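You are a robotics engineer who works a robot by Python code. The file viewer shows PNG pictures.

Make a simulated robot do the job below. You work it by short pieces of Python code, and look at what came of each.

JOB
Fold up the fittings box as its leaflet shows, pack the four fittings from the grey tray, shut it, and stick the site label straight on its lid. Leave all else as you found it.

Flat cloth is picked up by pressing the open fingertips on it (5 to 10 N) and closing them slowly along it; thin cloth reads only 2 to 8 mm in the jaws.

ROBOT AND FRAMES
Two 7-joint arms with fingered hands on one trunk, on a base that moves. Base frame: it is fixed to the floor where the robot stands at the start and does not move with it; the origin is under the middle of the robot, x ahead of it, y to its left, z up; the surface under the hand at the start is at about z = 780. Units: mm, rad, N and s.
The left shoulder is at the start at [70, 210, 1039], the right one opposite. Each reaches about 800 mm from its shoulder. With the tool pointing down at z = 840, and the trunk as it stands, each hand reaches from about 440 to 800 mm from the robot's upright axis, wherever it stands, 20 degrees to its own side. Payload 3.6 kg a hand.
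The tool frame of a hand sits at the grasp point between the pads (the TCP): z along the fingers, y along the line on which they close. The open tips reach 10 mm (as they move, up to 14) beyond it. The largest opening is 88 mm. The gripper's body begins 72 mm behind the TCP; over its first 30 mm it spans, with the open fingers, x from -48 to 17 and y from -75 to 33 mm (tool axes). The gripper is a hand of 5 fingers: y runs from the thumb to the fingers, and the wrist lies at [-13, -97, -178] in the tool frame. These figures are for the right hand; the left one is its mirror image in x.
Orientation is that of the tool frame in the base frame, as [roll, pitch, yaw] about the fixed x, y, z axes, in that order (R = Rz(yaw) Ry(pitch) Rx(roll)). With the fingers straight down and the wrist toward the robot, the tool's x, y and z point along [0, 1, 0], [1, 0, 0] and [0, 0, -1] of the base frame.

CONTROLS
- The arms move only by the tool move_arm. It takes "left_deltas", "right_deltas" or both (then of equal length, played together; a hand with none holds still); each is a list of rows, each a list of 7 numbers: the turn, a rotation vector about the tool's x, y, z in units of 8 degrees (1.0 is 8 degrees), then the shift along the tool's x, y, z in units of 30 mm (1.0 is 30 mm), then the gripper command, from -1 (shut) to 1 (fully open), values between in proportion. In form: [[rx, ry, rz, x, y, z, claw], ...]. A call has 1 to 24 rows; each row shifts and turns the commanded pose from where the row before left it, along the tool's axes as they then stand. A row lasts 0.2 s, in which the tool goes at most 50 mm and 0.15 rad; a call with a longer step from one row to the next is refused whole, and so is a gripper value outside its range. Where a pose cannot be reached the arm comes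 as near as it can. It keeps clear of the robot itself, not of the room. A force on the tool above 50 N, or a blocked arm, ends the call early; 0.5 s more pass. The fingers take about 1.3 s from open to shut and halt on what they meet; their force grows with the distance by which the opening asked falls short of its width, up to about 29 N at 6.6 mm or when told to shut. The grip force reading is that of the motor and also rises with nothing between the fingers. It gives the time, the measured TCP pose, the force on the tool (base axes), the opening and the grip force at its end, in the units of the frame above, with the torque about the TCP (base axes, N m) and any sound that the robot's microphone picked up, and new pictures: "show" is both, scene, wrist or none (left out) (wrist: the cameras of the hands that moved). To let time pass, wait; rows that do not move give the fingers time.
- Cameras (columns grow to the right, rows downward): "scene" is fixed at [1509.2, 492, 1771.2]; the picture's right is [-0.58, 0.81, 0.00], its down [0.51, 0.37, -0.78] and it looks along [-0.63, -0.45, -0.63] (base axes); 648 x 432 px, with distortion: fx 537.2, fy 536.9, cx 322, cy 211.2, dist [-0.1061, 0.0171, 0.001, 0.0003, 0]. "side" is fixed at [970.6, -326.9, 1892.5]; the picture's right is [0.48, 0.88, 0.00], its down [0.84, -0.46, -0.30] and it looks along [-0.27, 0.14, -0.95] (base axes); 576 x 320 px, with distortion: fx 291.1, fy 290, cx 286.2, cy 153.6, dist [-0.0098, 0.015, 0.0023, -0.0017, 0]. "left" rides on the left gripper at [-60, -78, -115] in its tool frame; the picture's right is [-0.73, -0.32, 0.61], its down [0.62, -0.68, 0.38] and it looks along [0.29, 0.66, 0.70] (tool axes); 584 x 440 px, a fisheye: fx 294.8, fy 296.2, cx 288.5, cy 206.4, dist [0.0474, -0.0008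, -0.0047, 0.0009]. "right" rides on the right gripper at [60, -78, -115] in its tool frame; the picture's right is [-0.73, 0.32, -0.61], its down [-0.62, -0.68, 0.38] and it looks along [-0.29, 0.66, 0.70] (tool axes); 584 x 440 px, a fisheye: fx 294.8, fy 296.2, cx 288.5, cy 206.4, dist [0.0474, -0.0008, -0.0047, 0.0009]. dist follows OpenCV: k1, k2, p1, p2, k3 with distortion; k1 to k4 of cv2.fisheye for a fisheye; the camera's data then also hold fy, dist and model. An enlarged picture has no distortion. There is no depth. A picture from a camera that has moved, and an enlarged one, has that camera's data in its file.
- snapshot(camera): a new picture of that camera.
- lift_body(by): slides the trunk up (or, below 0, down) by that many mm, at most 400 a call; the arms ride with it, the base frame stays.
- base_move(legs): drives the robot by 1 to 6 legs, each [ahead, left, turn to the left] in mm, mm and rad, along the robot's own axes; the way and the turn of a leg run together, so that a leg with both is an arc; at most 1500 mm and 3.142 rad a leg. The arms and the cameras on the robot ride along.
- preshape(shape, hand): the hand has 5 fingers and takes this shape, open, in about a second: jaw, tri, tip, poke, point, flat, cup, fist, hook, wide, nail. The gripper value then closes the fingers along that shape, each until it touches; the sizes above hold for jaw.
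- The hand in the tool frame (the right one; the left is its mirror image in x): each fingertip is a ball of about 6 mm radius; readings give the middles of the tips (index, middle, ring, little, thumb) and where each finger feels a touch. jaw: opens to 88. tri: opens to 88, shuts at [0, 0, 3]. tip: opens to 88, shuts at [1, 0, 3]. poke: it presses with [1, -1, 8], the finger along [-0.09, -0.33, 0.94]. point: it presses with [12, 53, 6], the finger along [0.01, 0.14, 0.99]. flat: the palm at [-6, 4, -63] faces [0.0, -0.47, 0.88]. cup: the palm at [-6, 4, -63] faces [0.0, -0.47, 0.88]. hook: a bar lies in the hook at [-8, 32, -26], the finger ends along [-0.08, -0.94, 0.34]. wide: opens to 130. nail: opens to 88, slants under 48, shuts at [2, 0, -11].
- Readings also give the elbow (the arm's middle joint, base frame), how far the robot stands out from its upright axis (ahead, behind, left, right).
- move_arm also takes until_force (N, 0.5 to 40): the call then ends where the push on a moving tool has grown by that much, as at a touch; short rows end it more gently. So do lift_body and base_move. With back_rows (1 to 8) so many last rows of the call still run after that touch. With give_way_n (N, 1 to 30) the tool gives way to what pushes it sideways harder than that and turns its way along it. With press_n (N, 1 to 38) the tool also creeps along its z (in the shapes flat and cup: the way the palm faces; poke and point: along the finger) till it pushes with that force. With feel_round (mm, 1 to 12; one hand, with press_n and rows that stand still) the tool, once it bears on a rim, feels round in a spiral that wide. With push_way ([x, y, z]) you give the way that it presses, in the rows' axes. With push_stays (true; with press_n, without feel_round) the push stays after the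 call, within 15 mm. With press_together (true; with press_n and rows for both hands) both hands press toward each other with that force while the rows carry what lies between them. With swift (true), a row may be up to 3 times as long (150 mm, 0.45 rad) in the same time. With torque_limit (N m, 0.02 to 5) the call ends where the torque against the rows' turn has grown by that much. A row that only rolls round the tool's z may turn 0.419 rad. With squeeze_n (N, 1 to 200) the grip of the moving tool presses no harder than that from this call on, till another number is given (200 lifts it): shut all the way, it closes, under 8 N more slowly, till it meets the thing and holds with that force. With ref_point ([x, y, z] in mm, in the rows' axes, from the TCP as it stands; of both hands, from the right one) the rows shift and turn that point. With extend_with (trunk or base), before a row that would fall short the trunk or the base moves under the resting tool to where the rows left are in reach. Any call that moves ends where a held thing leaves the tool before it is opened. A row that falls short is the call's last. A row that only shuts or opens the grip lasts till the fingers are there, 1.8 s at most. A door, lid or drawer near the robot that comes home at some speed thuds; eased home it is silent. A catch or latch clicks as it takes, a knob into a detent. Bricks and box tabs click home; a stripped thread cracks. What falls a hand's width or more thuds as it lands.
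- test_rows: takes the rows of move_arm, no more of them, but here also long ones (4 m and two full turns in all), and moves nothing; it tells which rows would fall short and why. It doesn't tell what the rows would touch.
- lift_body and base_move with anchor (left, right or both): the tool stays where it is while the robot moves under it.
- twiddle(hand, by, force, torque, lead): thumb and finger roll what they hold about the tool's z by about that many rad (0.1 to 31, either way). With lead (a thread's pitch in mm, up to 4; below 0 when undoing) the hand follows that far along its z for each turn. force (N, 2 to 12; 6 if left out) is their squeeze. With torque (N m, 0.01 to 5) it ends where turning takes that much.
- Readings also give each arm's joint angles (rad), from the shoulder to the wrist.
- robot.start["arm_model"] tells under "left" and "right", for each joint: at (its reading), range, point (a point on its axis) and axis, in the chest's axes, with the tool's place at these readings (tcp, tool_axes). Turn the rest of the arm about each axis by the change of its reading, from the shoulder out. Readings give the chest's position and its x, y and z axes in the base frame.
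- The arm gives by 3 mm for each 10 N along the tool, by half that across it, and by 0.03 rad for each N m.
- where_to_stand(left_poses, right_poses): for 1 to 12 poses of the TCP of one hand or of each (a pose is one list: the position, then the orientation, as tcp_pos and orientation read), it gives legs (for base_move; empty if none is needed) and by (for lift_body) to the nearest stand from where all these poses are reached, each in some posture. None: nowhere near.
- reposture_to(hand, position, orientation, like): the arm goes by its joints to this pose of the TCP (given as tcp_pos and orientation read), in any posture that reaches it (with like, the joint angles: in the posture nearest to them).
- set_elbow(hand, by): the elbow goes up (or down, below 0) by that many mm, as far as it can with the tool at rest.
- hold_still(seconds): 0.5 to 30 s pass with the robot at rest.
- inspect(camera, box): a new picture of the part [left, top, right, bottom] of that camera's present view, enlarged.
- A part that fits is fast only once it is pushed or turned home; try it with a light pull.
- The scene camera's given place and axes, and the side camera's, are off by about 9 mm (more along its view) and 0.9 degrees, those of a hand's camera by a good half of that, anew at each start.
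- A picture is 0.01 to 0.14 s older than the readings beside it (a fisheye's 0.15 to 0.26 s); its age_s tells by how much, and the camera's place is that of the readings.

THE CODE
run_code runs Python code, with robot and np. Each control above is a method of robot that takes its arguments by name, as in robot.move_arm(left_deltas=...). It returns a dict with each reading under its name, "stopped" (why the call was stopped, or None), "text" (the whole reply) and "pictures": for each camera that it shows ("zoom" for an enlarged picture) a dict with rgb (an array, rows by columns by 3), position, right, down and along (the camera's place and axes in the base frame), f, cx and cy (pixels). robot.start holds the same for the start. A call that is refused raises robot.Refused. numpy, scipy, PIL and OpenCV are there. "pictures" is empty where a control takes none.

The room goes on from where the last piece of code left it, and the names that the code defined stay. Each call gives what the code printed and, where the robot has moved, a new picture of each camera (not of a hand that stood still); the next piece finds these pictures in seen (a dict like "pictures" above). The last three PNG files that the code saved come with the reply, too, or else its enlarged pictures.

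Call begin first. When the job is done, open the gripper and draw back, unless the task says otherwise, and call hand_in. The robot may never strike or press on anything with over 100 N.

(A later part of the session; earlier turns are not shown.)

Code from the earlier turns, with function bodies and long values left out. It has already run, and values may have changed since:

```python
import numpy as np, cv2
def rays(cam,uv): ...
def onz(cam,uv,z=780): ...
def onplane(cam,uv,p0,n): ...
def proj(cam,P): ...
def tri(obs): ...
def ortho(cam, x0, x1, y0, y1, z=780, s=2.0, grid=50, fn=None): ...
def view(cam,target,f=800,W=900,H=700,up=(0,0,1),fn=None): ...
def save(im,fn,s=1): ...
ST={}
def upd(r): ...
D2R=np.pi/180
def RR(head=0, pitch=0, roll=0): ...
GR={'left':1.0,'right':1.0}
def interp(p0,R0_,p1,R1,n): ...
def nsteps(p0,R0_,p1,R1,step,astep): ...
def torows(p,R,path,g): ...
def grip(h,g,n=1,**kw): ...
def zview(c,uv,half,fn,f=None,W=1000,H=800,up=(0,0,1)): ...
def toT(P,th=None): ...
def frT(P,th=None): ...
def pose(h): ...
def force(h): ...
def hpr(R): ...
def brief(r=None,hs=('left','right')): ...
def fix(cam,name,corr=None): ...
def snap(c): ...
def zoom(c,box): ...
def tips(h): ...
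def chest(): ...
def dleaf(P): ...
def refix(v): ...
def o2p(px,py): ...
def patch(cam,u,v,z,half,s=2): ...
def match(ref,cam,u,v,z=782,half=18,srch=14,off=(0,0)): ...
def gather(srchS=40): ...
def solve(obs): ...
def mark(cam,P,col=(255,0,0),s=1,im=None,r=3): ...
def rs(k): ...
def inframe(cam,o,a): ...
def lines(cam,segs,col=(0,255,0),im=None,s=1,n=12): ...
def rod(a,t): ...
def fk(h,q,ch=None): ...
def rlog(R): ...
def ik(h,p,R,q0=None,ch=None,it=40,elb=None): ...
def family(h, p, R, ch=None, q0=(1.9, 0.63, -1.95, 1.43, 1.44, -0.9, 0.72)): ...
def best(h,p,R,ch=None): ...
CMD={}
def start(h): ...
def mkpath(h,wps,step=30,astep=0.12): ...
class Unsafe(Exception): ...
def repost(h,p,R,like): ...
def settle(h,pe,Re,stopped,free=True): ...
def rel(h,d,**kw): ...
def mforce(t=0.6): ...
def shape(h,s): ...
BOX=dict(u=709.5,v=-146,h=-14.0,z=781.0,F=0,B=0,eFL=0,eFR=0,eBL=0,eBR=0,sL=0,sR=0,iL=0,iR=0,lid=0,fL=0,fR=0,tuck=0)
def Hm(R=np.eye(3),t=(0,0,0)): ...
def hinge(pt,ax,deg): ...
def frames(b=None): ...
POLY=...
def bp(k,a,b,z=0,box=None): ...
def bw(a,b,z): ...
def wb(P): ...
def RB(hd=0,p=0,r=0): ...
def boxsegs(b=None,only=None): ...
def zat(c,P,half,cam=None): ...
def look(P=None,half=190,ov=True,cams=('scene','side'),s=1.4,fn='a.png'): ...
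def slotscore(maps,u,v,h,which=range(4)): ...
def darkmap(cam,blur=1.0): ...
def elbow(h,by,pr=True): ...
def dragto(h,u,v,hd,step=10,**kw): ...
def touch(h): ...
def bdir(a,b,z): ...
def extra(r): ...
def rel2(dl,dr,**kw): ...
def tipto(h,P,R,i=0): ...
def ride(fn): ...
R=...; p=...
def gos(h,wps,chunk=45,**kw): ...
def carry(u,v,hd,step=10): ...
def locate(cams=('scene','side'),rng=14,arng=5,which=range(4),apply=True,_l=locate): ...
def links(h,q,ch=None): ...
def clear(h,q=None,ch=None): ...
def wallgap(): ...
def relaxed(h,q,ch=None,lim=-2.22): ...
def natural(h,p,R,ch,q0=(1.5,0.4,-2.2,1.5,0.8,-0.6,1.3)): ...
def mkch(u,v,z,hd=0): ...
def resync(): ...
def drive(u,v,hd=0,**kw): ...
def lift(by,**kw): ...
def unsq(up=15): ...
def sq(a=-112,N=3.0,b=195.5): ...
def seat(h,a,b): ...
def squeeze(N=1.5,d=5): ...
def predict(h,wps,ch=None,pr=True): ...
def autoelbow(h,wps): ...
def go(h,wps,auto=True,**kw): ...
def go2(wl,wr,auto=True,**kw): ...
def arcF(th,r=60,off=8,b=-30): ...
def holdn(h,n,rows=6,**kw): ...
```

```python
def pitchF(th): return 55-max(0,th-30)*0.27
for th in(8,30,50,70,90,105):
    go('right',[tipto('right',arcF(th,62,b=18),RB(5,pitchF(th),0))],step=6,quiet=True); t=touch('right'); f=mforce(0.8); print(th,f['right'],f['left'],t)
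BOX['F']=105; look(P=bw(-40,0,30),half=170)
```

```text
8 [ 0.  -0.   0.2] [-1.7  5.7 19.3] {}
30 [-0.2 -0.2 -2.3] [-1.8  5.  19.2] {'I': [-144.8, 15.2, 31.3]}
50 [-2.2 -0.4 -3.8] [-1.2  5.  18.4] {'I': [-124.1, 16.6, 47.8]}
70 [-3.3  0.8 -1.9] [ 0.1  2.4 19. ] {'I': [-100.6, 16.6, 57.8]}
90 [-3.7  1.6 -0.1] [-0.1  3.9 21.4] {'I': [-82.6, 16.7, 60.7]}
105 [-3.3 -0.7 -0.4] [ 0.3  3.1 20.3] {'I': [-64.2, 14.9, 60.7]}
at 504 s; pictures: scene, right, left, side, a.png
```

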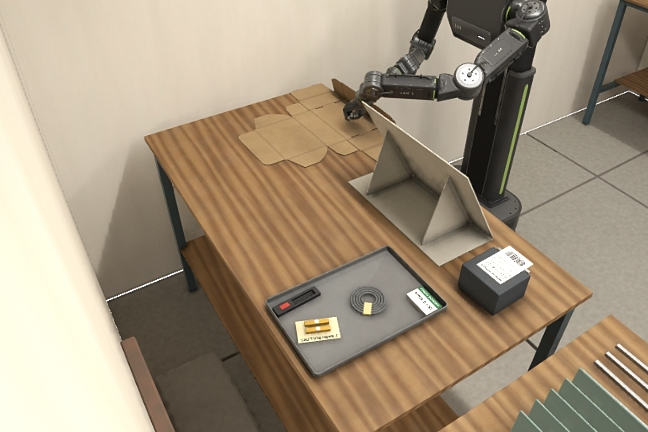

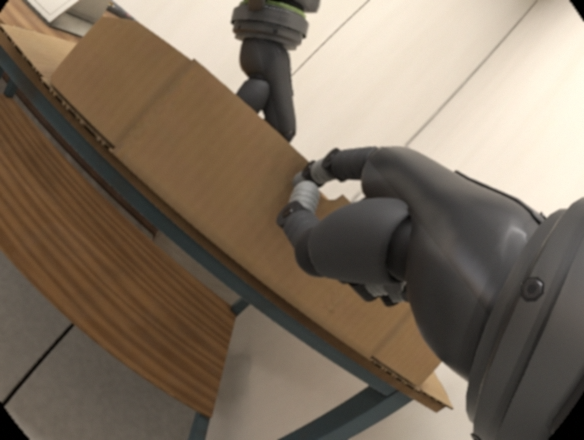

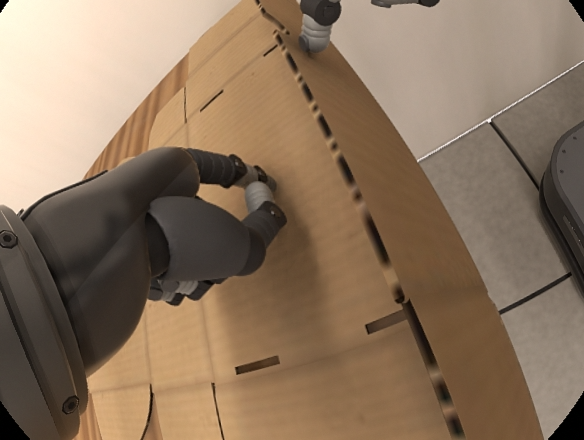

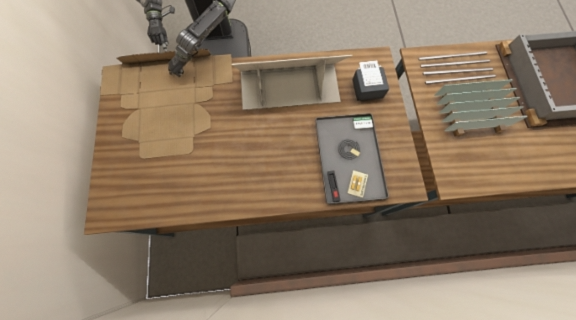

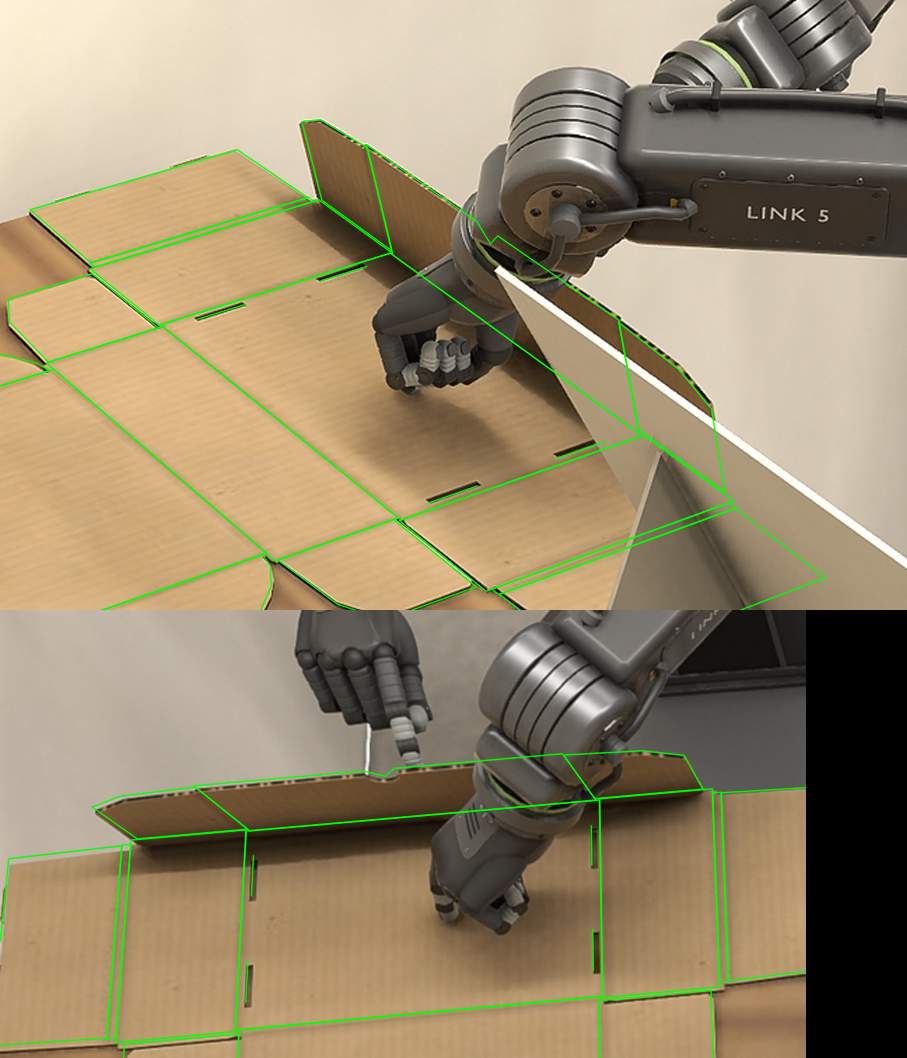

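```python
for th in(113,120,110,100,92,84,76,60):
    go('right',[tipto('right',arcF(th,62,b=18),RB(5,pitchF(th),0))],step=6,quiet=True); t=touch('right'); f=mforce(0.8); print(th,f['right'],f['left'],t)
BOX['F']=90; look(P=bw(-40,0,30),half=170)
```

```text
113 [-2.6 -0.9  1.8] [ 0.   2.5 19.5] {'I': [-56.5, 14.2, 60.4]}
120 [-2.9  0.9  2.1] [ 0.4  2.3 19.7] {'I': [-50.7, 16.6, 57.9]}
110 [-2.2 -0.4  0.1] [ 0.6  1.9 20.1] {'I': [-58.1, 12.7, 58.6]}
100 [-0.8  0.   0.3] [ 0.2  2.3 20.3] {'I': [-69.5, 15.2, 64.7]}
92 [-0.7  0.4 -0.5] [ 0.2  2.6 20.1] {'I': [-78.8, 13.4, 60.7]}
84 [-0.   0.1  0. ] [ 0.1  2.4 20.4] {}
76 [ 0.1 -0.   0.2] [ 0.2  2.2 20.4] {}
60 [-0.   0.2  0.2] [ 0.1  2.1 20.1] {}
at 518 s; pictures: scene, right, side, a.png
```

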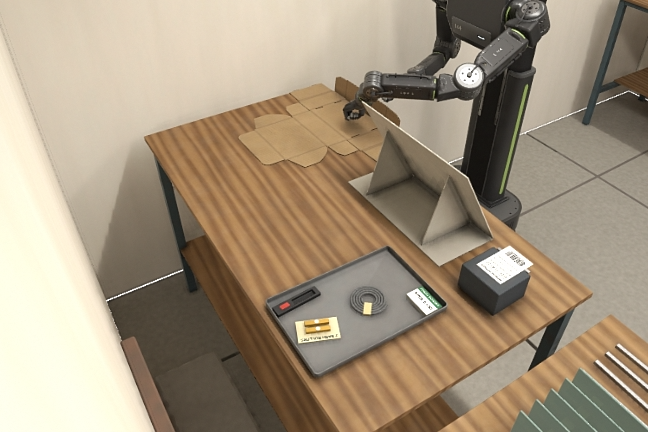

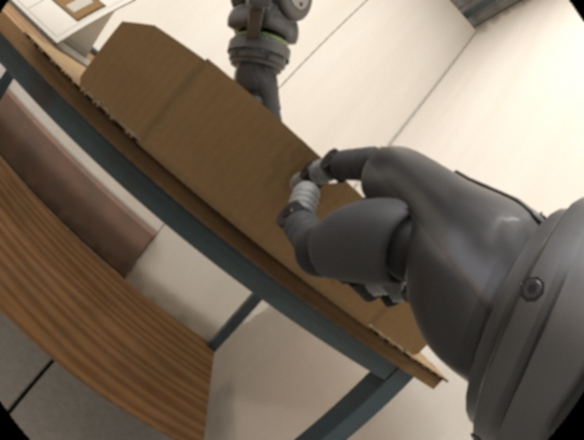

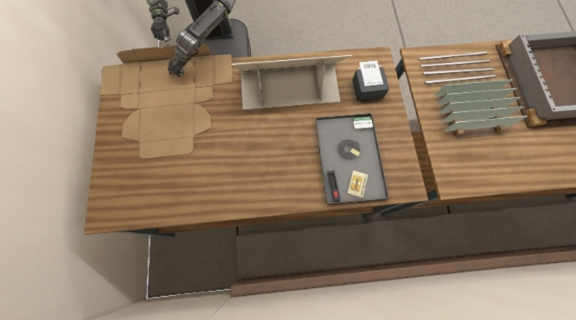

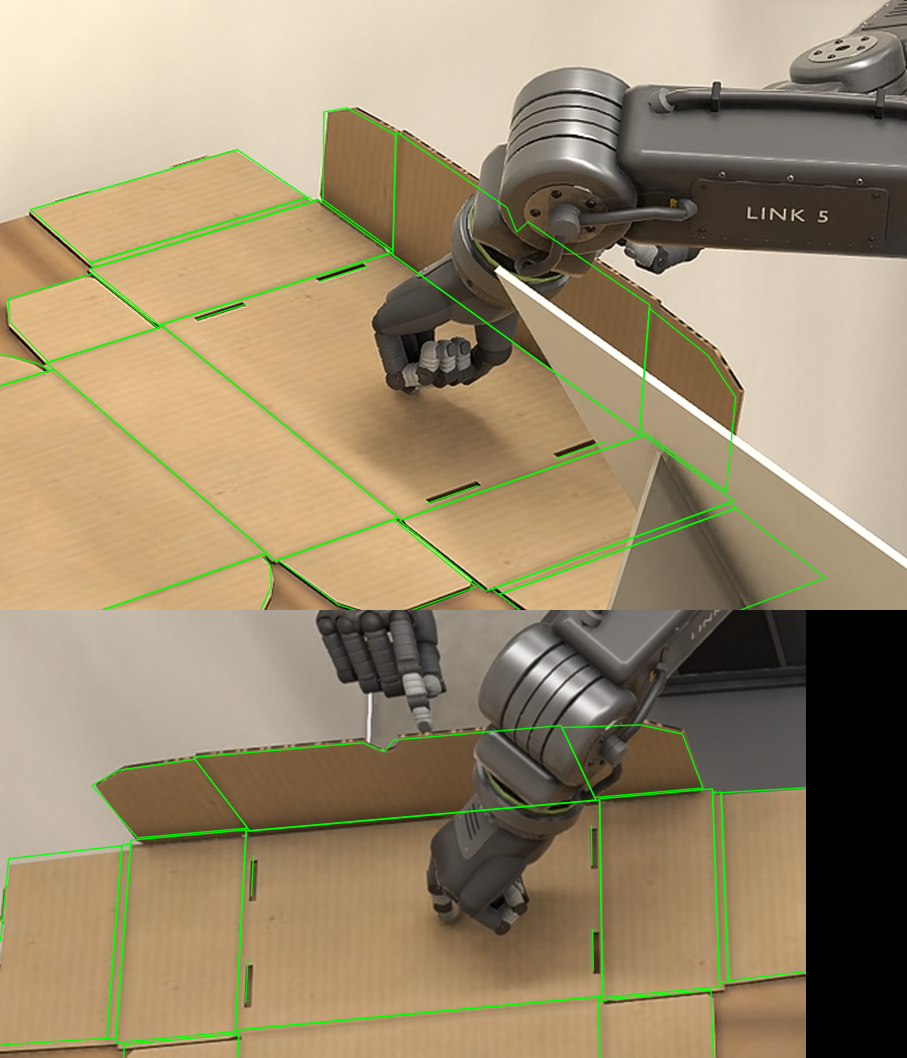

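```python
BOX['F']=88.5
go('right',[tipto('right',bw(-190,-60,50),RB(5,45,0)),([-40,-520,880],RR(0,45,0))],quiet=True)
rel('left',(0,0,110),quiet=True); go('left',[(bw(-79,40,130),RB(0,0,0))]); shape('left','jaw'); grip('left',0)
locate(cams=('scene','side','left'),rng=4,arng=1)
def movebox(h,u,v,hd,dz=0):
    p,R=start(h); Rz=rod([0,0,1],(hd-BOX['h'])*D2R); c=np.array([BOX['u'],BOX['v'],0])
    return (Rz@(p-c)+[u,v,dz],Rz@R)
p=bw(-80.5,40,48); R=RB(0,0,0); W=[(p,R)]
for u,v,hd in[(238,-358,-20),(235,-345,-45),(225,-325,-70),(220,-320,-90)]:
    Rz=rod([0,0,1],(hd-BOX['h'])*D2R); W.append((Rz@(p-[BOX['u'],BOX['v'],0])+[u,v,0],Rz@R))
    b={**BOX,'u':u,'v':v,'h':hd}; P=np.array([s[0] for s in boxsegs(b)]); m=P[:,0]>235
    print(hd,'min v',P[:,1].min().round(),'max v beside leaflet',P[m,1].max().round())
go('left',W,test=True)
```

```text
Traceback (most recent call last):
  File "code69", line 3, in <module>
    go('right',[tipto('right',bw(-190,-60,50),RB(5,45,0)),([-40,-520,880],RR(0,45,0))],quiet=True)
    ~~^^^^^^^^^^^^^^^^^^^^^^^^^^^^^^^^^^^^^^^^^^^^^^^^^^^^^^^^^^^^^^^^^^^^^^^^^^^^^^^^^^^^^^^^^^^^
Unsafe: right clearance 68 err 0.03328889586980218
at 518 s; pictures: none, as the robot has not moved
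```

```python
go('right',[tipto('right',bw(-170,-60,70),RB(5,40,0)),([60,-540,940],RR(0,30,0))])
rel('left',(0,0,110),quiet=True); go('left',[(bw(-79,40,130),RB(0,0,0))]); shape('left','jaw'); grip('left',0)
locate(cams=('scene','side','left'),rng=4,arng=1)
def movebox(h,u,v,hd,dz=0):
    p,R=start(h); Rz=rod([0,0,1],(hd-BOX['h'])*D2R); c=np.array([BOX['u'],BOX['v'],0])
    return (Rz@(p-c)+[u,v,dz],Rz@R)
p=bw(-80.5,40,48); R=RB(0,0,0); W=[(p,R)]
for u,v,hd in[(238,-358,-20),(235,-345,-45),(225,-325,-70),(220,-320,-90)]:
    Rz=rod([0,0,1],(hd-BOX['h'])*D2R); W.append((Rz@(p-[BOX['u'],BOX['v'],0])+[u,v,0],Rz@R))
    b={**BOX,'u':u,'v':v,'h':hd}; P=np.array([s[0] for s in boxsegs(b)]); m=P[:,0]>235
    print(hd,'min v',P[:,1].min().round(),'max v beside leaflet',P[m,1].max().round())
go('left',W,test=True)
```

```text
Traceback (most recent call last):
  File "code70", line 2, in <module>
    go('right',[tipto('right',bw(-170,-60,70),RB(5,40,0)),([60,-540,940],RR(0,30,0))])
    ~~^^^^^^^^^^^^^^^^^^^^^^^^^^^^^^^^^^^^^^^^^^^^^^^^^^^^^^^^^^^^^^^^^^^^^^^^^^^^^^^^
Unsafe: ({'leaf': 366, 'wall': -99, 'table': 206}, array([-1.2,  1.4,  0.6,  2.5,  2.9,  0.8, -1.5]))
at 518 s; pictures: scene, side
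```

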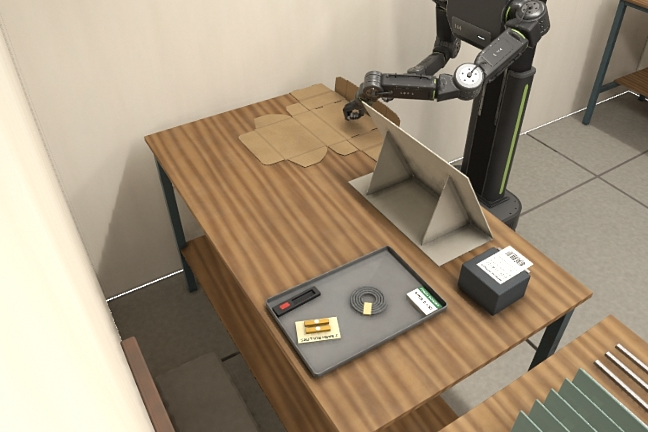

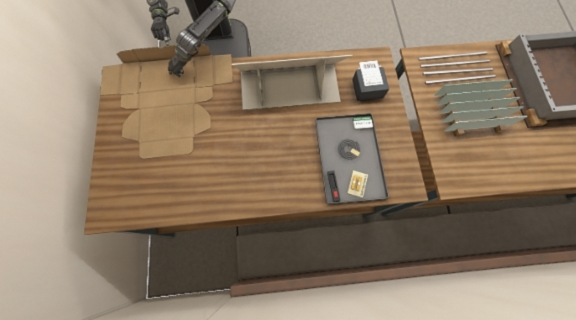

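```python
brief(); print(ST['right_joint angles'],wallgap())
W=[tipto('right',bw(-150,-40,100),RB(5,35,0)),([210,-540,930],RR(0,25,0))]
go('right',W,test=True)
```

```text
left [ 241.5 -285.6  792.8] hpr [-78.   -5.4  -0.2] F [ 1.6  1.7 19.7] w 0.1 gf 0.1 elb [   3.  -30. 1003.]
right [  87.  -356.8  793.2] hpr [ 5.7 46.8  0.3] F [-0.1 -0.4 -0.3] w 80.4 gf 0.0 elb [-370. -518.  869.]
[-0.445, 0.215, -0.394, 2.079, 1.932, 0.367, -1.901] 160
predict right worst {'leaf': 360, 'wall': -76, 'table': 182} end {'leaf': 499, 'wall': -76, 'table': 182} err 0.149 q [1.97, 1.17, -2.57, 2.09, 2.86, 0.78, -1.03] elbow [-134. -739. 1182.]
['right hand would fall short: row 8, 9, 10, 11, 12 (row 8: joint 5 at its end (1 is at the shoulder); short by 14.0 mm and 0.017 rad; another posture of the arm reaches the last pose; with extend_with the robot looks for a place from which the rows are in reach)']
at 518 s; pictures: scene, side
```

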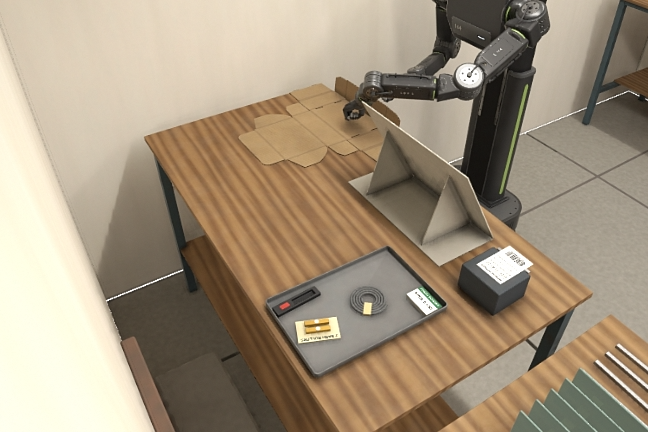

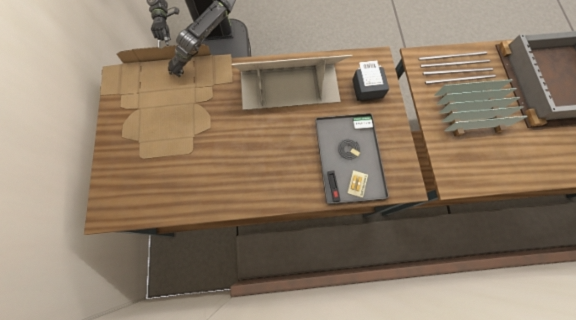

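```python
def jpath(h,q1,n=9):
    q0=np.array(ST[h+'_joint angles'])
    for t in np.linspace(0,1,n):
        q=q0+(np.array(q1)-q0)*t; p,R,pts,_=fk(h,q); print('  tip',wb(p+R@np.array(ST[h+'_fingertips'][0])).round(),'tcp',p.round(),clear(h,q))
W=[([70,-430,900],RR(0,55,0))]
go('right',W,test=True)
q,e=ik('right',np.array([120,-480,930.]),RR(0,45,0),[0,0.1,0,2,0,-0.6,0]); print(np.round(q,2).tolist(),e)
```

```text
predict right worst {'leaf': 357, 'wall': 80, 'table': 201} end {'leaf': 429, 'wall': 80, 'table': 247} err 0.000 q [-0.56, 0.36, -0.26, 2.41, 2.06, 0.48, -1.95] elbow [-395. -566.  891.]
['every row is in reach']
[-0.32, 0.11, 0.08, 2.46, 0.09, -0.71, 0.06] 0.0001423715679381947
at 518 s; pictures: scene, side
```

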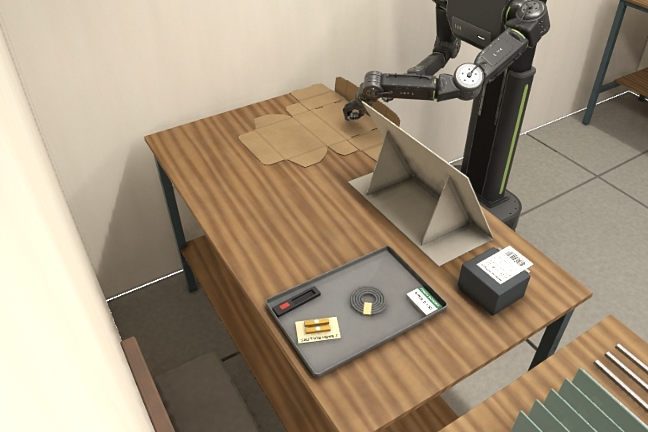

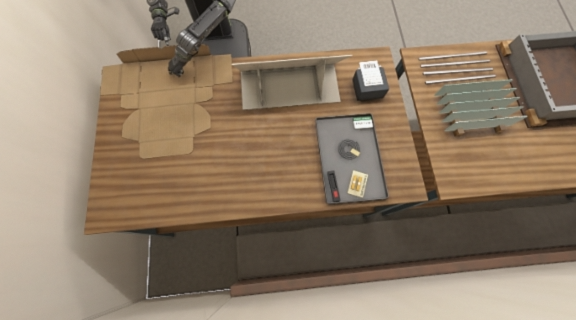

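```python
rel('left',(0,0,120),quiet=True)
go('right',[([70,-420,900],RR(0,52,0))],auto=False)
drive(-400,-245)
q,e=ik('right',np.array([90,-480,930.]),RR(0,40,0),[0,0.1,0,2,0,-0.6,0]); print(np.round(q,2).tolist(),e); jpath('right',q)
```

```text
right [  71.5 -420.1  901.5] hpr [ 0.5 52.  -0.3] F [-0.3  0.1  0.8] w 80.4 gf 0.1 elb [-383. -575.  890.]
base T [-399.2 -245.7] hd 0.4 None {'leaf': 231, 'wall': 422, 'table': 215} {'leaf': 445, 'wall': 80, 'table': 309} 105
[-0.15, 0.15, 0.09, 2.38, 0.12, -0.89, 0.06] 4.114784758260951e-05
  tip [-204.  -36.  163.] tcp [   4. -411.  902.] {'leaf': 445, 'wall': 80, 'table': 309}
  tip [-199.  -29.  224.] tcp [  21. -404.  957.] {'leaf': 446, 'wall': 87, 'table': 305}
  tip [-202.  -11.  263.] tcp [  27. -389.  994.] {'leaf': 443, 'wall': 94, 'table': 302}
  tip [-203.    9.  279.] tcp [  30. -372. 1011.] {'leaf': 434, 'wall': 102, 'table': 299}
  tip [-196.   22.  274.] tcp [  38. -363. 1008.] {'leaf': 422, 'wall': 109, 'table': 293}
  tip [-178.   21.  255.] tcp [  51. -367.  991.] {'leaf': 412, 'wall': 117, 'table': 284}
  tip [-152.   -0.  230.] tcp [  68. -389.  969.] {'leaf': 413, 'wall': 125, 'table': 274}
  tip [-127.  -44.  204.] tcp [  83. -428.  947.] {'leaf': 433, 'wall': 133, 'table': 266}
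  tip [-111. -107.  183.] tcp [  90. -480.  930.] {'leaf': 472, 'wall': 141, 'table': 261}
at 524 s; pictures: scene, right, left, side
```

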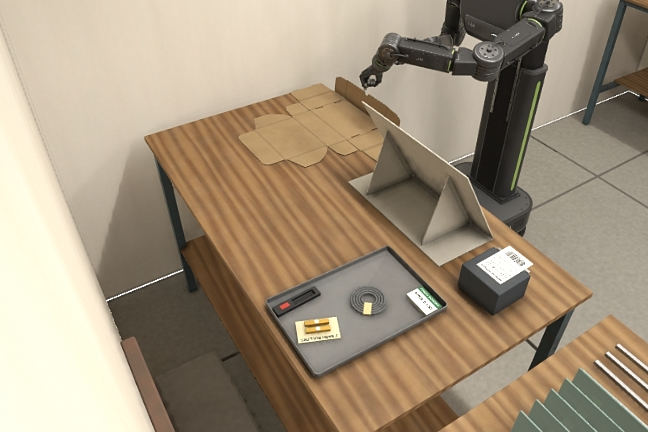

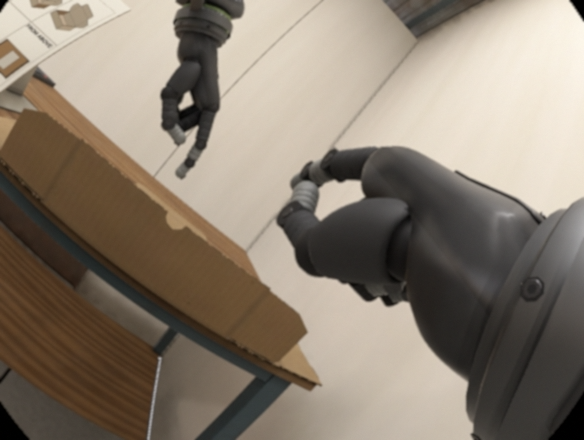

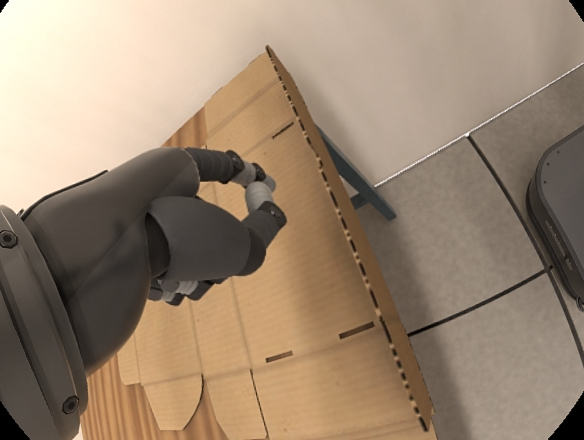

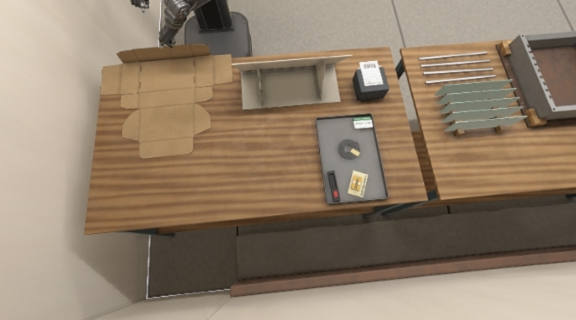

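```python
repost('right',[90,-480,930.],RR(0,40,0),q); resync()
go('right',[([150,-540,930],RR(0,30,0))])
go('left',[(bw(-79,40,135),RB(0,0,0))]); shape('left','jaw'); grip('left',0)
locate(cams=('scene','side','left'),rng=4,arng=1)
def movebox(h,u,v,hd,dz=0):
    p,R=start(h); Rz=rod([0,0,1],(hd-BOX['h'])*D2R); c=np.array([BOX['u'],BOX['v'],0])
    return (Rz@(p-c)+[u,v,dz],Rz@R)
p=bw(-80.5,40,48); R=RB(0,0,0); W=[(p,R)]
for u,v,hd in[(238,-358,-20),(235,-345,-45),(225,-325,-70),(220,-320,-90)]:
    Rz=rod([0,0,1],(hd-BOX['h'])*D2R); W.append((Rz@(p-[BOX['u'],BOX['v'],0])+[u,v,0],Rz@R))
    b={**BOX,'u':u,'v':v,'h':hd}; P=np.array([s[0] for s in boxsegs(b)]); m=P[:,0]>235
    print(hd,'min v',P[:,1].min().round(),'max v beside leaflet',P[m,1].max().round())
go('left',W,test=True)
```

```text
right [  90.6 -481.6  930.6] hpr [-0.2 40.1  0. ] F [ 0.  -0.5  0.3] w 80.4 gf 0.0 elb [-346. -505.  847.]
[-0.166, 0.152, 0.087, 2.395, 0.119, -0.885, 0.073]
right [ 147.6 -539.1  928.2] hpr [ 0.  29.9  0.2] F [-1.2  0.5 -0.3] w 80.4 gf 0.0 elb [-270. -572.  877.]
left [ 159.5 -322.1  918. ] hpr [1.2 0.1 0. ] F [0.2 0.1 0.1] w 80.7 gf 0.1 elb [ -22.  -30. 1133.]
box [ 239.9 -358.8    1.7] score 3.12 [('scene', [-0.7, -2.4, -0.6]), ('side', [-0.7, 1.8, -0.4]), ('left', [0.9, 1.9, 1.2])]
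-20 min v -650.0 max v beside leaflet -66.0
-45 min v -681.0 max v beside leaflet -92.0
-70 min v -712.0 max v beside leaflet -159.0
-90 min v -700.0 max v beside leaflet -239.0
predict left worst {'leaf': 105, 'wall': 325, 'table': 134} end {'leaf': 105, 'wall': 468, 'table': 135} err 0.092 q [1.32, -0.13, -1.41, 0.1, 2.03, -1.25, -1.53] elbow [ -36. -103. 1081.]
['left hand would fall short: row 17, 18 (row 17: the arm is stretched; short by 4.0 mm and 0.035 rad; no clear posture reaches the last pose from here; it does with the base 100.0 mm ahead and 0.0 to the left; it does with the tool turned by [-0.209, -0.471, 0.0] rad about the base axes; with extend_with the robot looks for a place from which the rows are in reach)']
at 533 s; pictures: scene, right, left, side
```

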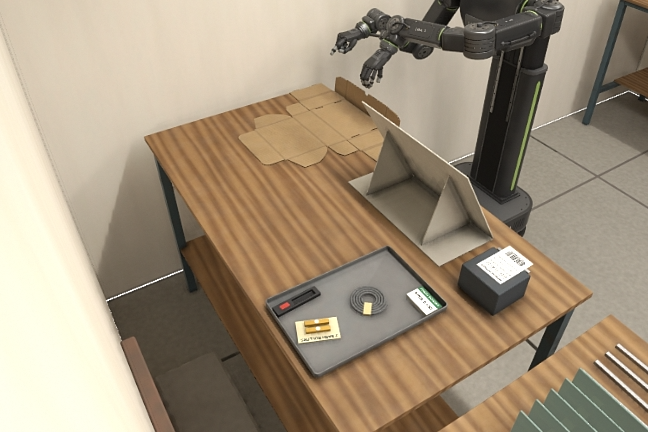

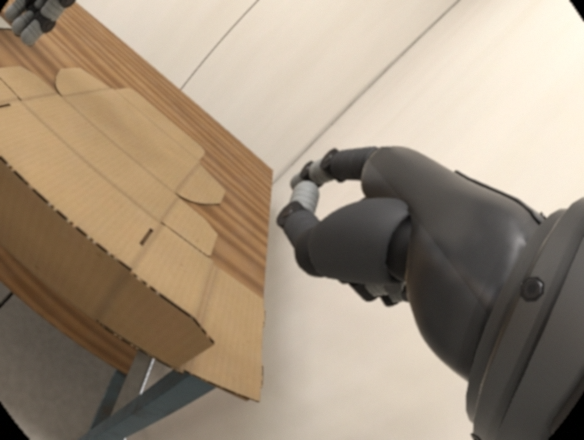

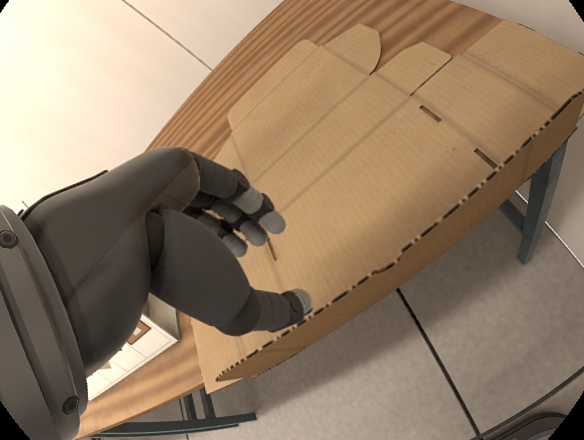

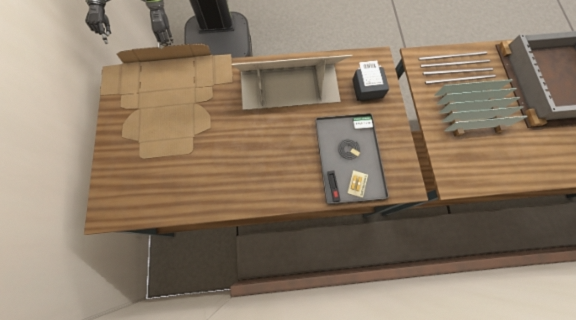

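```python
go('right',[([190,-580,960],RR(0,30,0))],quiet=True)
go('left',[(bw(-80,-28,120),RB(0,0,0))],quiet=True)
drive(-372,-245,anchor='both')
go('left',[(bw(-80.5,-28,48),RB(0,0,0))],step=15)
r=grip('left',-1,n=2,squeeze_n=15); brief(r,['left']); print(touch('left'))
def turnbox(h,u,v,hd,dz=0,cams=('scene','side')):
    go(h,[movebox(h,u,v,hd,dz)],step=8,astep=0.05,quiet=True); BOX.update(u=u,v=v,h=hd); print(force(h),ST[h+'_moment'],clear(h)); locate(cams=cams,rng=14,arng=9)
turnbox('left',238,-358,-20)
```

```text
base T [-372.7 -243.2] hd 0.1 None {'leaf': 327, 'wall': 257, 'table': 223} {'leaf': 540, 'wall': 44, 'table': 240} 76
left [ 160.4 -390.4  828.7] hpr [ 1.6 -0.   0.1] F [-0.1  0.2  0.3] w 43.5 gf 0.0 elb [ -14. -101. 1074.]
left [ 160.5 -390.3  828.7] hpr [1.4 0.  0.1] F [0.7 1.  0.7] w 0.0 gf 14.8 elb [ -10. -104. 1073.]
{'I': [-84.4, -33.7, 43.1], 'M': [-85.2, -20.3, 43.3], 'R': [-83.6, -5.0, 45.9], 'T': [-87.6, -28.5, 43.8]}
[0.1 0.1 0.3] [0.0, -0.04, 0.09] {'leaf': 296, 'wall': 322, 'table': 156}
box [ 235.2 -340.7   -7.1] score 2.13 [('scene', [-2.3, -0.9, -0.6]), ('side', [3.7, 1.5, -0.0])]
at 543 s; pictures: scene, right, left, side
```

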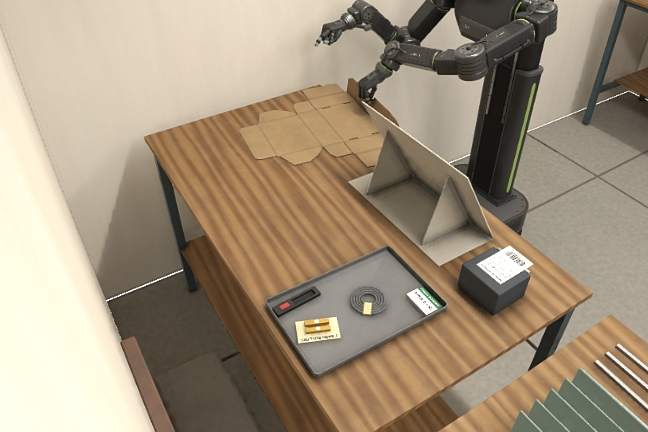

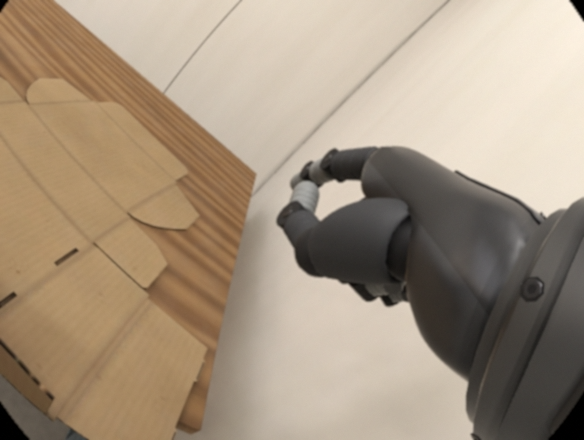

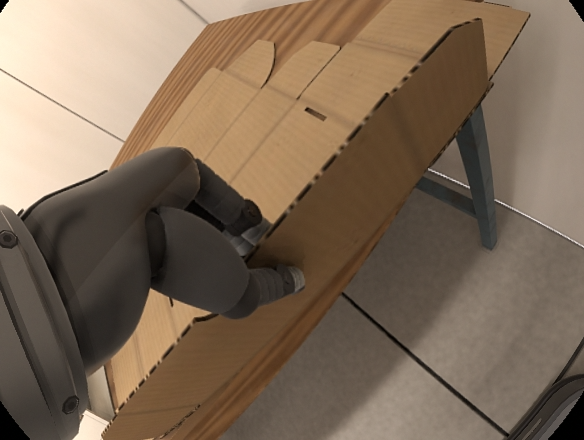

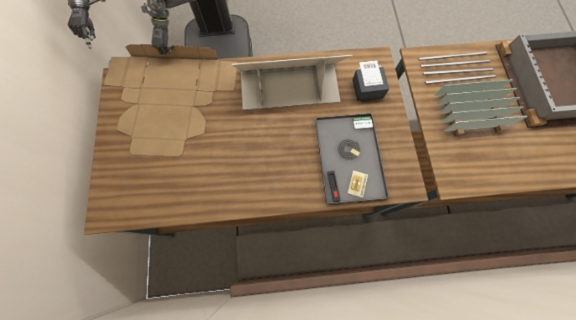

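```python
r=grip('left',-1,n=2,squeeze_n=200); brief(r,['left']); locate(rng=6,arng=3); print(touch('left'))
turnbox('left',236,-352,BOX['h']-12); print(hpr(pose('left')[1]),touch('left'))
```

```text
left [ 152.3 -357.2  830.3] hpr [-19.8   0.1   0.1] F [ 0.2 -0.5 -0.1] w 0.0 gf 28.5 elb [  -4.  -35. 1067.]
box [ 234.  -340.5   -7.3] score 2.06 [('scene', [-2.6, -0.6, -0.6]), ('side', [3.8, 1.6, -0.1])]
{'I': [-81.7, -32.1, 44.7], 'M': [-81.6, -16.7, 44.9], 'R': [-82.4, -3.9, 48.7], 'T': [-84.2, -26.8, 45.1]}
[-0.   0.1  0.1] [-0.04, -0.06, 0.05] {'leaf': 286, 'wall': 348, 'table': 152}
box [ 234.7 -347.3  -16.3] score 2.01 [('scene', [-0.3, -1.9, -0.4]), ('side', [1.9, 1.4, -0.2])]
[-31.7   0.4   0.1] {'I': [-80.1, -32.2, 44.8], 'M': [-79.2, -20.1, 44.1], 'R': [-80.2, -4.0, 48.1], 'T': [-83.0, -26.4, 45.8]}
at 546 s; pictures: scene, left, side
```

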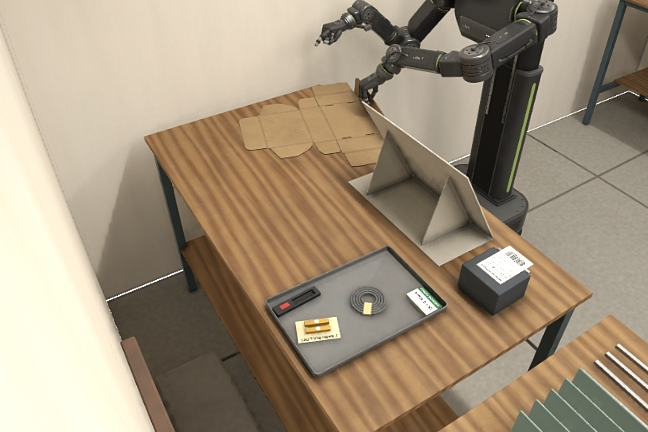

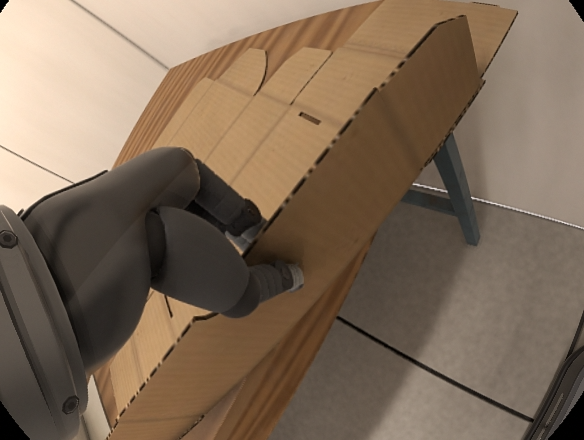

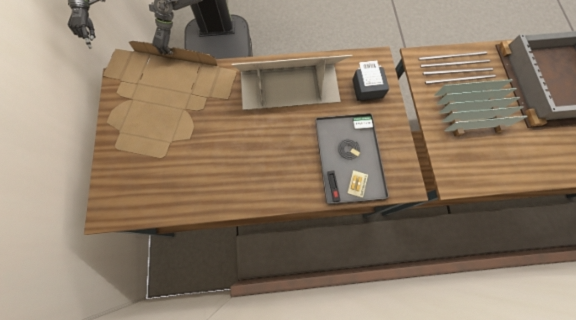

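```python
for u,v,hd in[(235,-352,-32),(233,-345,-48),(228,-332,-63)]:
    turnbox('left',u,v,hd); print('  hand',hpr(pose('left')[1]))
```

```text
[ 0.2 -0.1  0.2] [-0.05, -0.03, 0.08] {'leaf': 265, 'wall': 374, 'table': 146}
box [ 237.3 -350.4  -32.6] score 1.65 [('scene', [-2.8, -3.3, 1.0]), ('side', [1.1, 0.4, 1.2])]
  hand [-47.3   0.1   0.2]
[0.1 0.5 0.6] [-0.04, -0.03, 0.07] {'leaf': 233, 'wall': 400, 'table': 141}
box [ 232.5 -344.2  -48.3] score 1.62 [('scene', [-3.6, -6.5, 1.1]), ('side', [0.5, -0.3, -0.0])]
  hand [-62.8   0.4   0.2]
[-0.4 -0.5  0.1] [-0.03, 0.02, 0.07] {'leaf': 193, 'wall': 428, 'table': 137}
box [ 228.4 -336.2  -63.7] score 1.58 [('scene', [-2.2, -3.9, -0.1]), ('side', [0.1, 0.2, 0.0])]
  hand [-77.8   0.3   0. ]
at 551 s; pictures: scene, left, side
```

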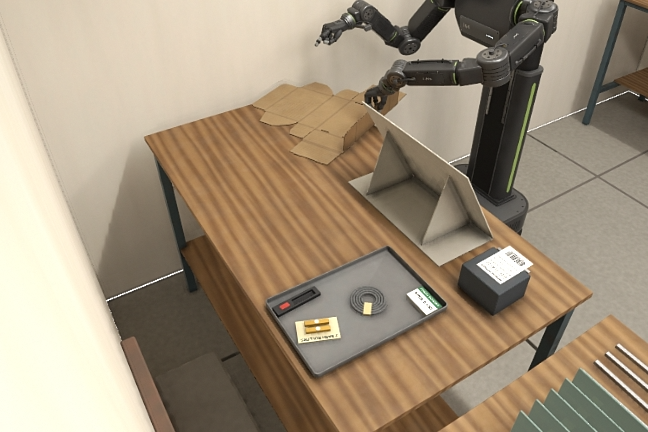

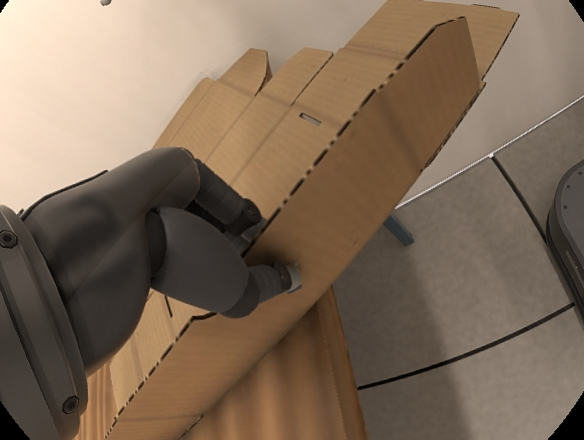

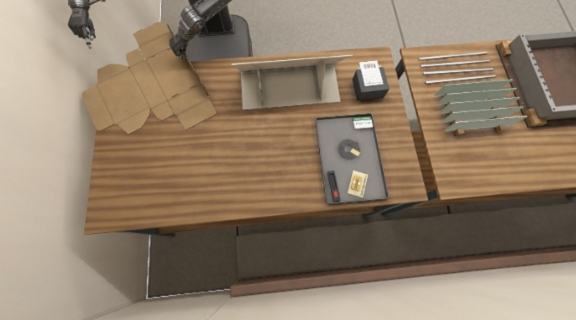

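```python
for u,v,hd in[(226,-322,-78),(224,-312,-90)]:
    turnbox('left',u,v,hd); print('  hand',hpr(pose('left')[1]))
grip('left',0.0,n=2); rel('left',(0,0,70),step=15)
locate(cams=('scene','side'),rng=6,arng=3); look(P=bw(60,-30,20),half=250)
```

```text
[-0.5 -0.2 -0.7] [-0.02, -0.01, 0.09] {'leaf': 148, 'wall': 456, 'table': 135}
box [ 225.5 -321.8  -78.8] score 1.34 [('scene', [-5.2, 3.5, -0.8]), ('side', [1.0, 0.8, -0.3])]
  hand [-92.2   0.7  -0.4]
[ 0.2 -0.7  2.1] [-0.06, 0.04, 0.09] {'leaf': 121, 'wall': 472, 'table': 135}
box [ 224.6 -310.   -89.5] score 1.51 [('scene', [-4.7, -6.1, 0.5]), ('side', [0.1, 2.7, 0.3])]
  hand [-103.1    0.2   -0.2]
left [ 192.7 -233.4  899.6] hpr [-103.2    0.2   -0.1] F [-0.2  0.5  0.3] w 44.0 gf 0.1 elb [  -9.   39. 1101.]
box [ 224.4 -311.7  -89.8] score 1.82 [('scene', [-4.3, -0.7, -0.1]), ('side', [0.7, -0.1, 0.3])]
at 557 s; pictures: scene, left, side, a.png
```

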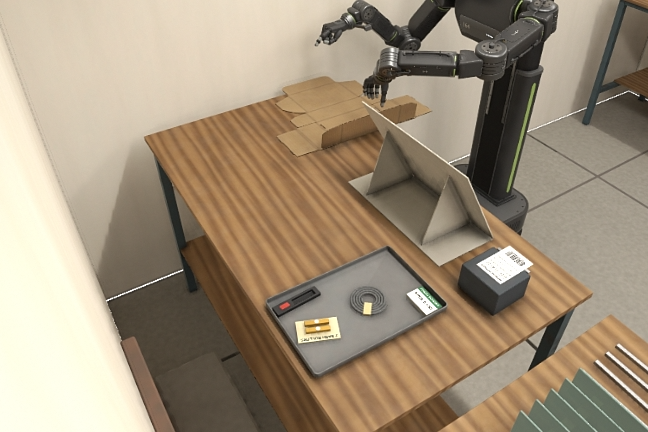

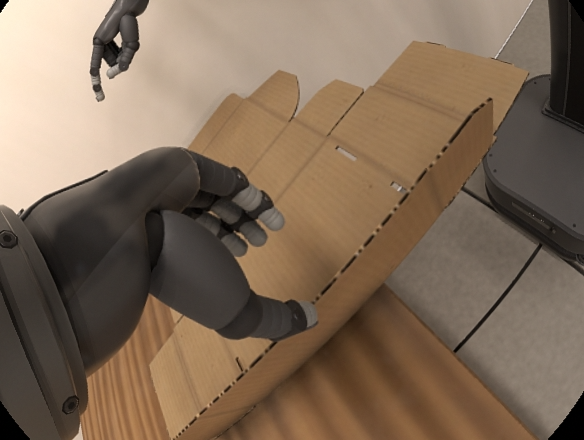

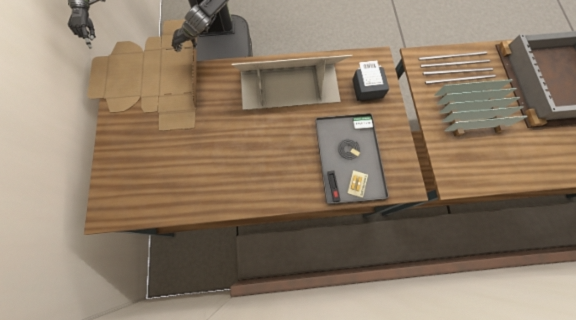

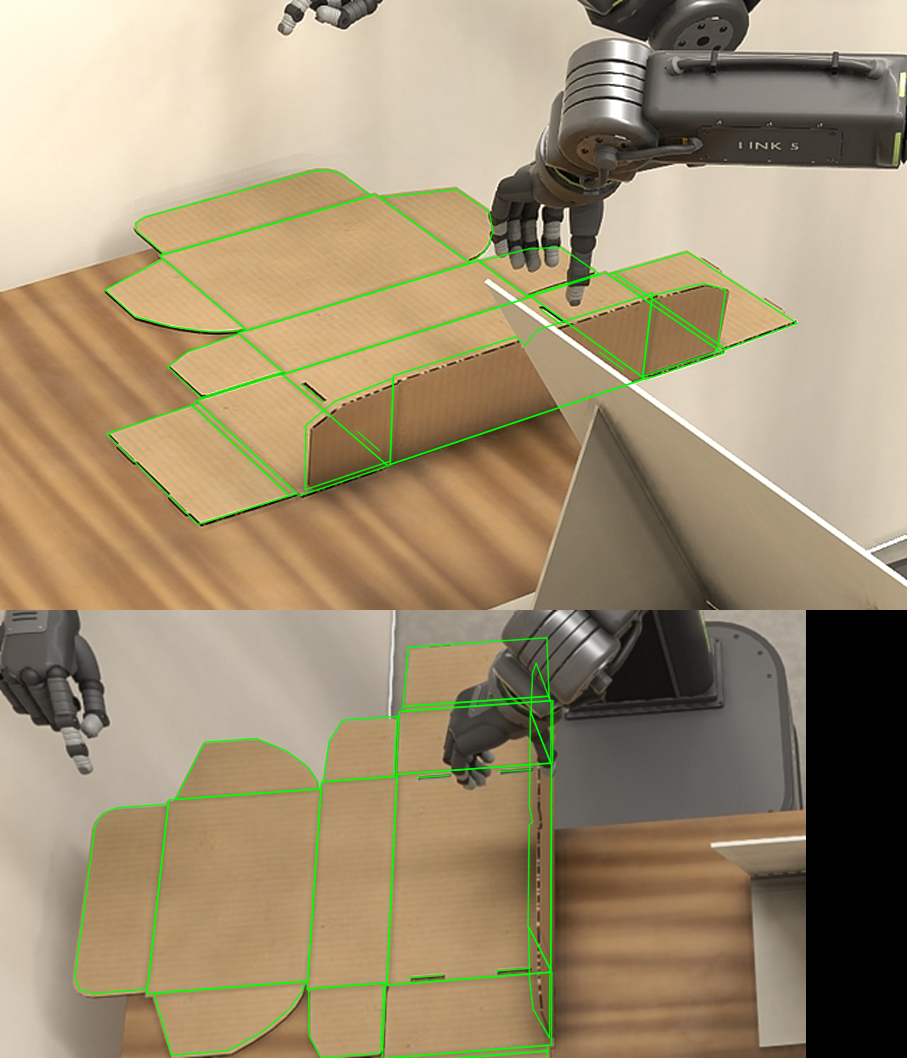

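```python
lib15=r'''
def knee(m,t,l1,l2,out):
    d=t-m;L=np.linalg.norm(d);e=d/L;n=out-(out@e)*e;n/=np.linalg.norm(n)
    if L>=l1+l2: return m+e*l1*L/(l1+l2)
    x=(l1*l1-l2*l2+L*L)/(2*L); return m+e*x+n*np.sqrt(max(0,l1*l1-x*x))
def hand(h,T=None,shp=None):
    T=np.array(ST[h+'_fingertips'] if T is None else T,float).copy(); s=1 if h=='right' else -1; T[:,0]*=s
    shp=shp or ST[h+'_shape']; S=[];N=[]
    def cap(a,b,r1,r2,nm,n=4):
        for t in np.linspace(0,1,n): S.append([*(np.array(a)+(np.array(b)-np.array(a))*t),r1+(r2-r1)*t]);N.append(nm)
    for i,(m,nm) in enumerate(zip([(6,18,-68),(-9,20,-66),(-23,17,-69),(-36,12,-75)],'IMRL')):
        m=np.array(m,float);t=T[i]; k=0.85 if i==3 else 1
        if t[2]<-30:
            pip=m+np.array([0,8,45.])*k; dip=np.array([t[0],t[1]+8,t[2]+18])
        else:
            pip=knee(m,t,43*k,38*k,np.array([0,1,-0.3])); dip=pip+(t-pip)*0.55
        cap(m,pip,9,8,nm+'p'); cap(pip,dip,8,7,nm+'m',3); cap(dip,t,6.5,5.5,nm+'d',3)
    c=np.array([2,-40,-95.]);t=T[4]
    if shp in('point','poke','fist'): mc=np.array([12,-28,-55.]);ip=np.array([14,t[1]-22,t[2]-2])
    else: mc=np.array([2,min(-22,t[1]*0.45-22),-55.]);ip=t+np.array([0,-4 if t[1]>-40 else 2,-22])
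    cap(c,mc,17,12,'Tb');cap(mc,ip,9,8,'Tp');cap(ip,t,8,7,'Td',3)
    for x in(1,-15,-31): cap((x,8,-80),(x*0.7-4,-38,-118),15,18,'palm')
    cap((-13,-52,-122),(-13,-68,-141),34,37,'ring',2); cap((-13,-97,-178),(-13,-97,-178),48,48,'wrist',1)
    cap((60,-78,-115),(30,-85,-150),16,7,'cam',3)
    S=np.array(S);S[:,0]*=s; return S,N
def polydist(P2,poly):
    V=np.array(poly,float);W=np.roll(V,-1,0);E=W-V
    t=np.clip(((P2[:,None]-V)*E).sum(2)/(E*E).sum(1),0,1); d=np.linalg.norm(P2[:,None]-V-t[...,None]*E,axis=2).min(1)
    x,y=P2[:,0:1],P2[:,1:2]
    ins=((((V[:,1]>y)!=(W[:,1]>y))&(x<E[:,0]*(y-V[:,1])/(E[:,1]+1e-12)+V[:,0])).sum(1)%2)==1
    return np.where(ins,0,d)
def hclear(h,p,R,box=None,T=None,shp=None,lim=12,skip=()):
    S,N=hand(h,T,shp); P=S[:,:3]@R.T+p; out={}
    for k,M in frames(box).items():
        Q=(P-M[:3,3])@M[:3,:3]; d=np.hypot(polydist(Q[:,:2],POLY[k]),Q[:,2]+1.5)-S[:,3]-1.5
        for n in set(N):
            m=min(d[i] for i in range(len(N)) if N[i]==n)
            if m<lim and n not in skip: out[n+'/'+k]=round(m)
    d=np.hypot(np.maximum(0,179-P[:,0]),np.maximum(0,np.maximum(P[:,2]-780,700-P[:,2])))-S[:,3]; i=np.argmin(d)
    if d[i]<lim and N[i] not in skip: out[N[i]+'/table']=round(d[i])
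    return dict(sorted(out.items(),key=lambda x:x[1]))
def drawhand(cam,h,im,s,p=None,R=None):
    if p is None: p,R=pose(h)
    S,N=hand(h);P=S[:,:3]@R.T+p
    for u,q,r in zip(proj(cam,P),P,S[:,3]):
        z=(q-cam['position'])@cam['along']
        if abs(u).max()<5000: cv2.circle(im,(int(u[0]*s),int(u[1]*s)),int(r*cam['f']/z*s),(255,60,60),1,cv2.LINE_AA)
    return im
'''
exec(lib15)
ims=[]
for h in('left','right'):
    row=[]
    for c in('scene','side'):
        Z=zat(c,pose(h)[0]+pose(h)[1]@[0,-10,-70],115); im=cv2.resize(Z['rgb'],None,fx=1,fy=1); im=drawhand(Z,h,im,1); row.append(cv2.resize(im,(640,420)))
    ims.append(np.hstack(row))
save(np.vstack(ims),'a.png')
```

```text
at 557 s; pictures: a.png
```

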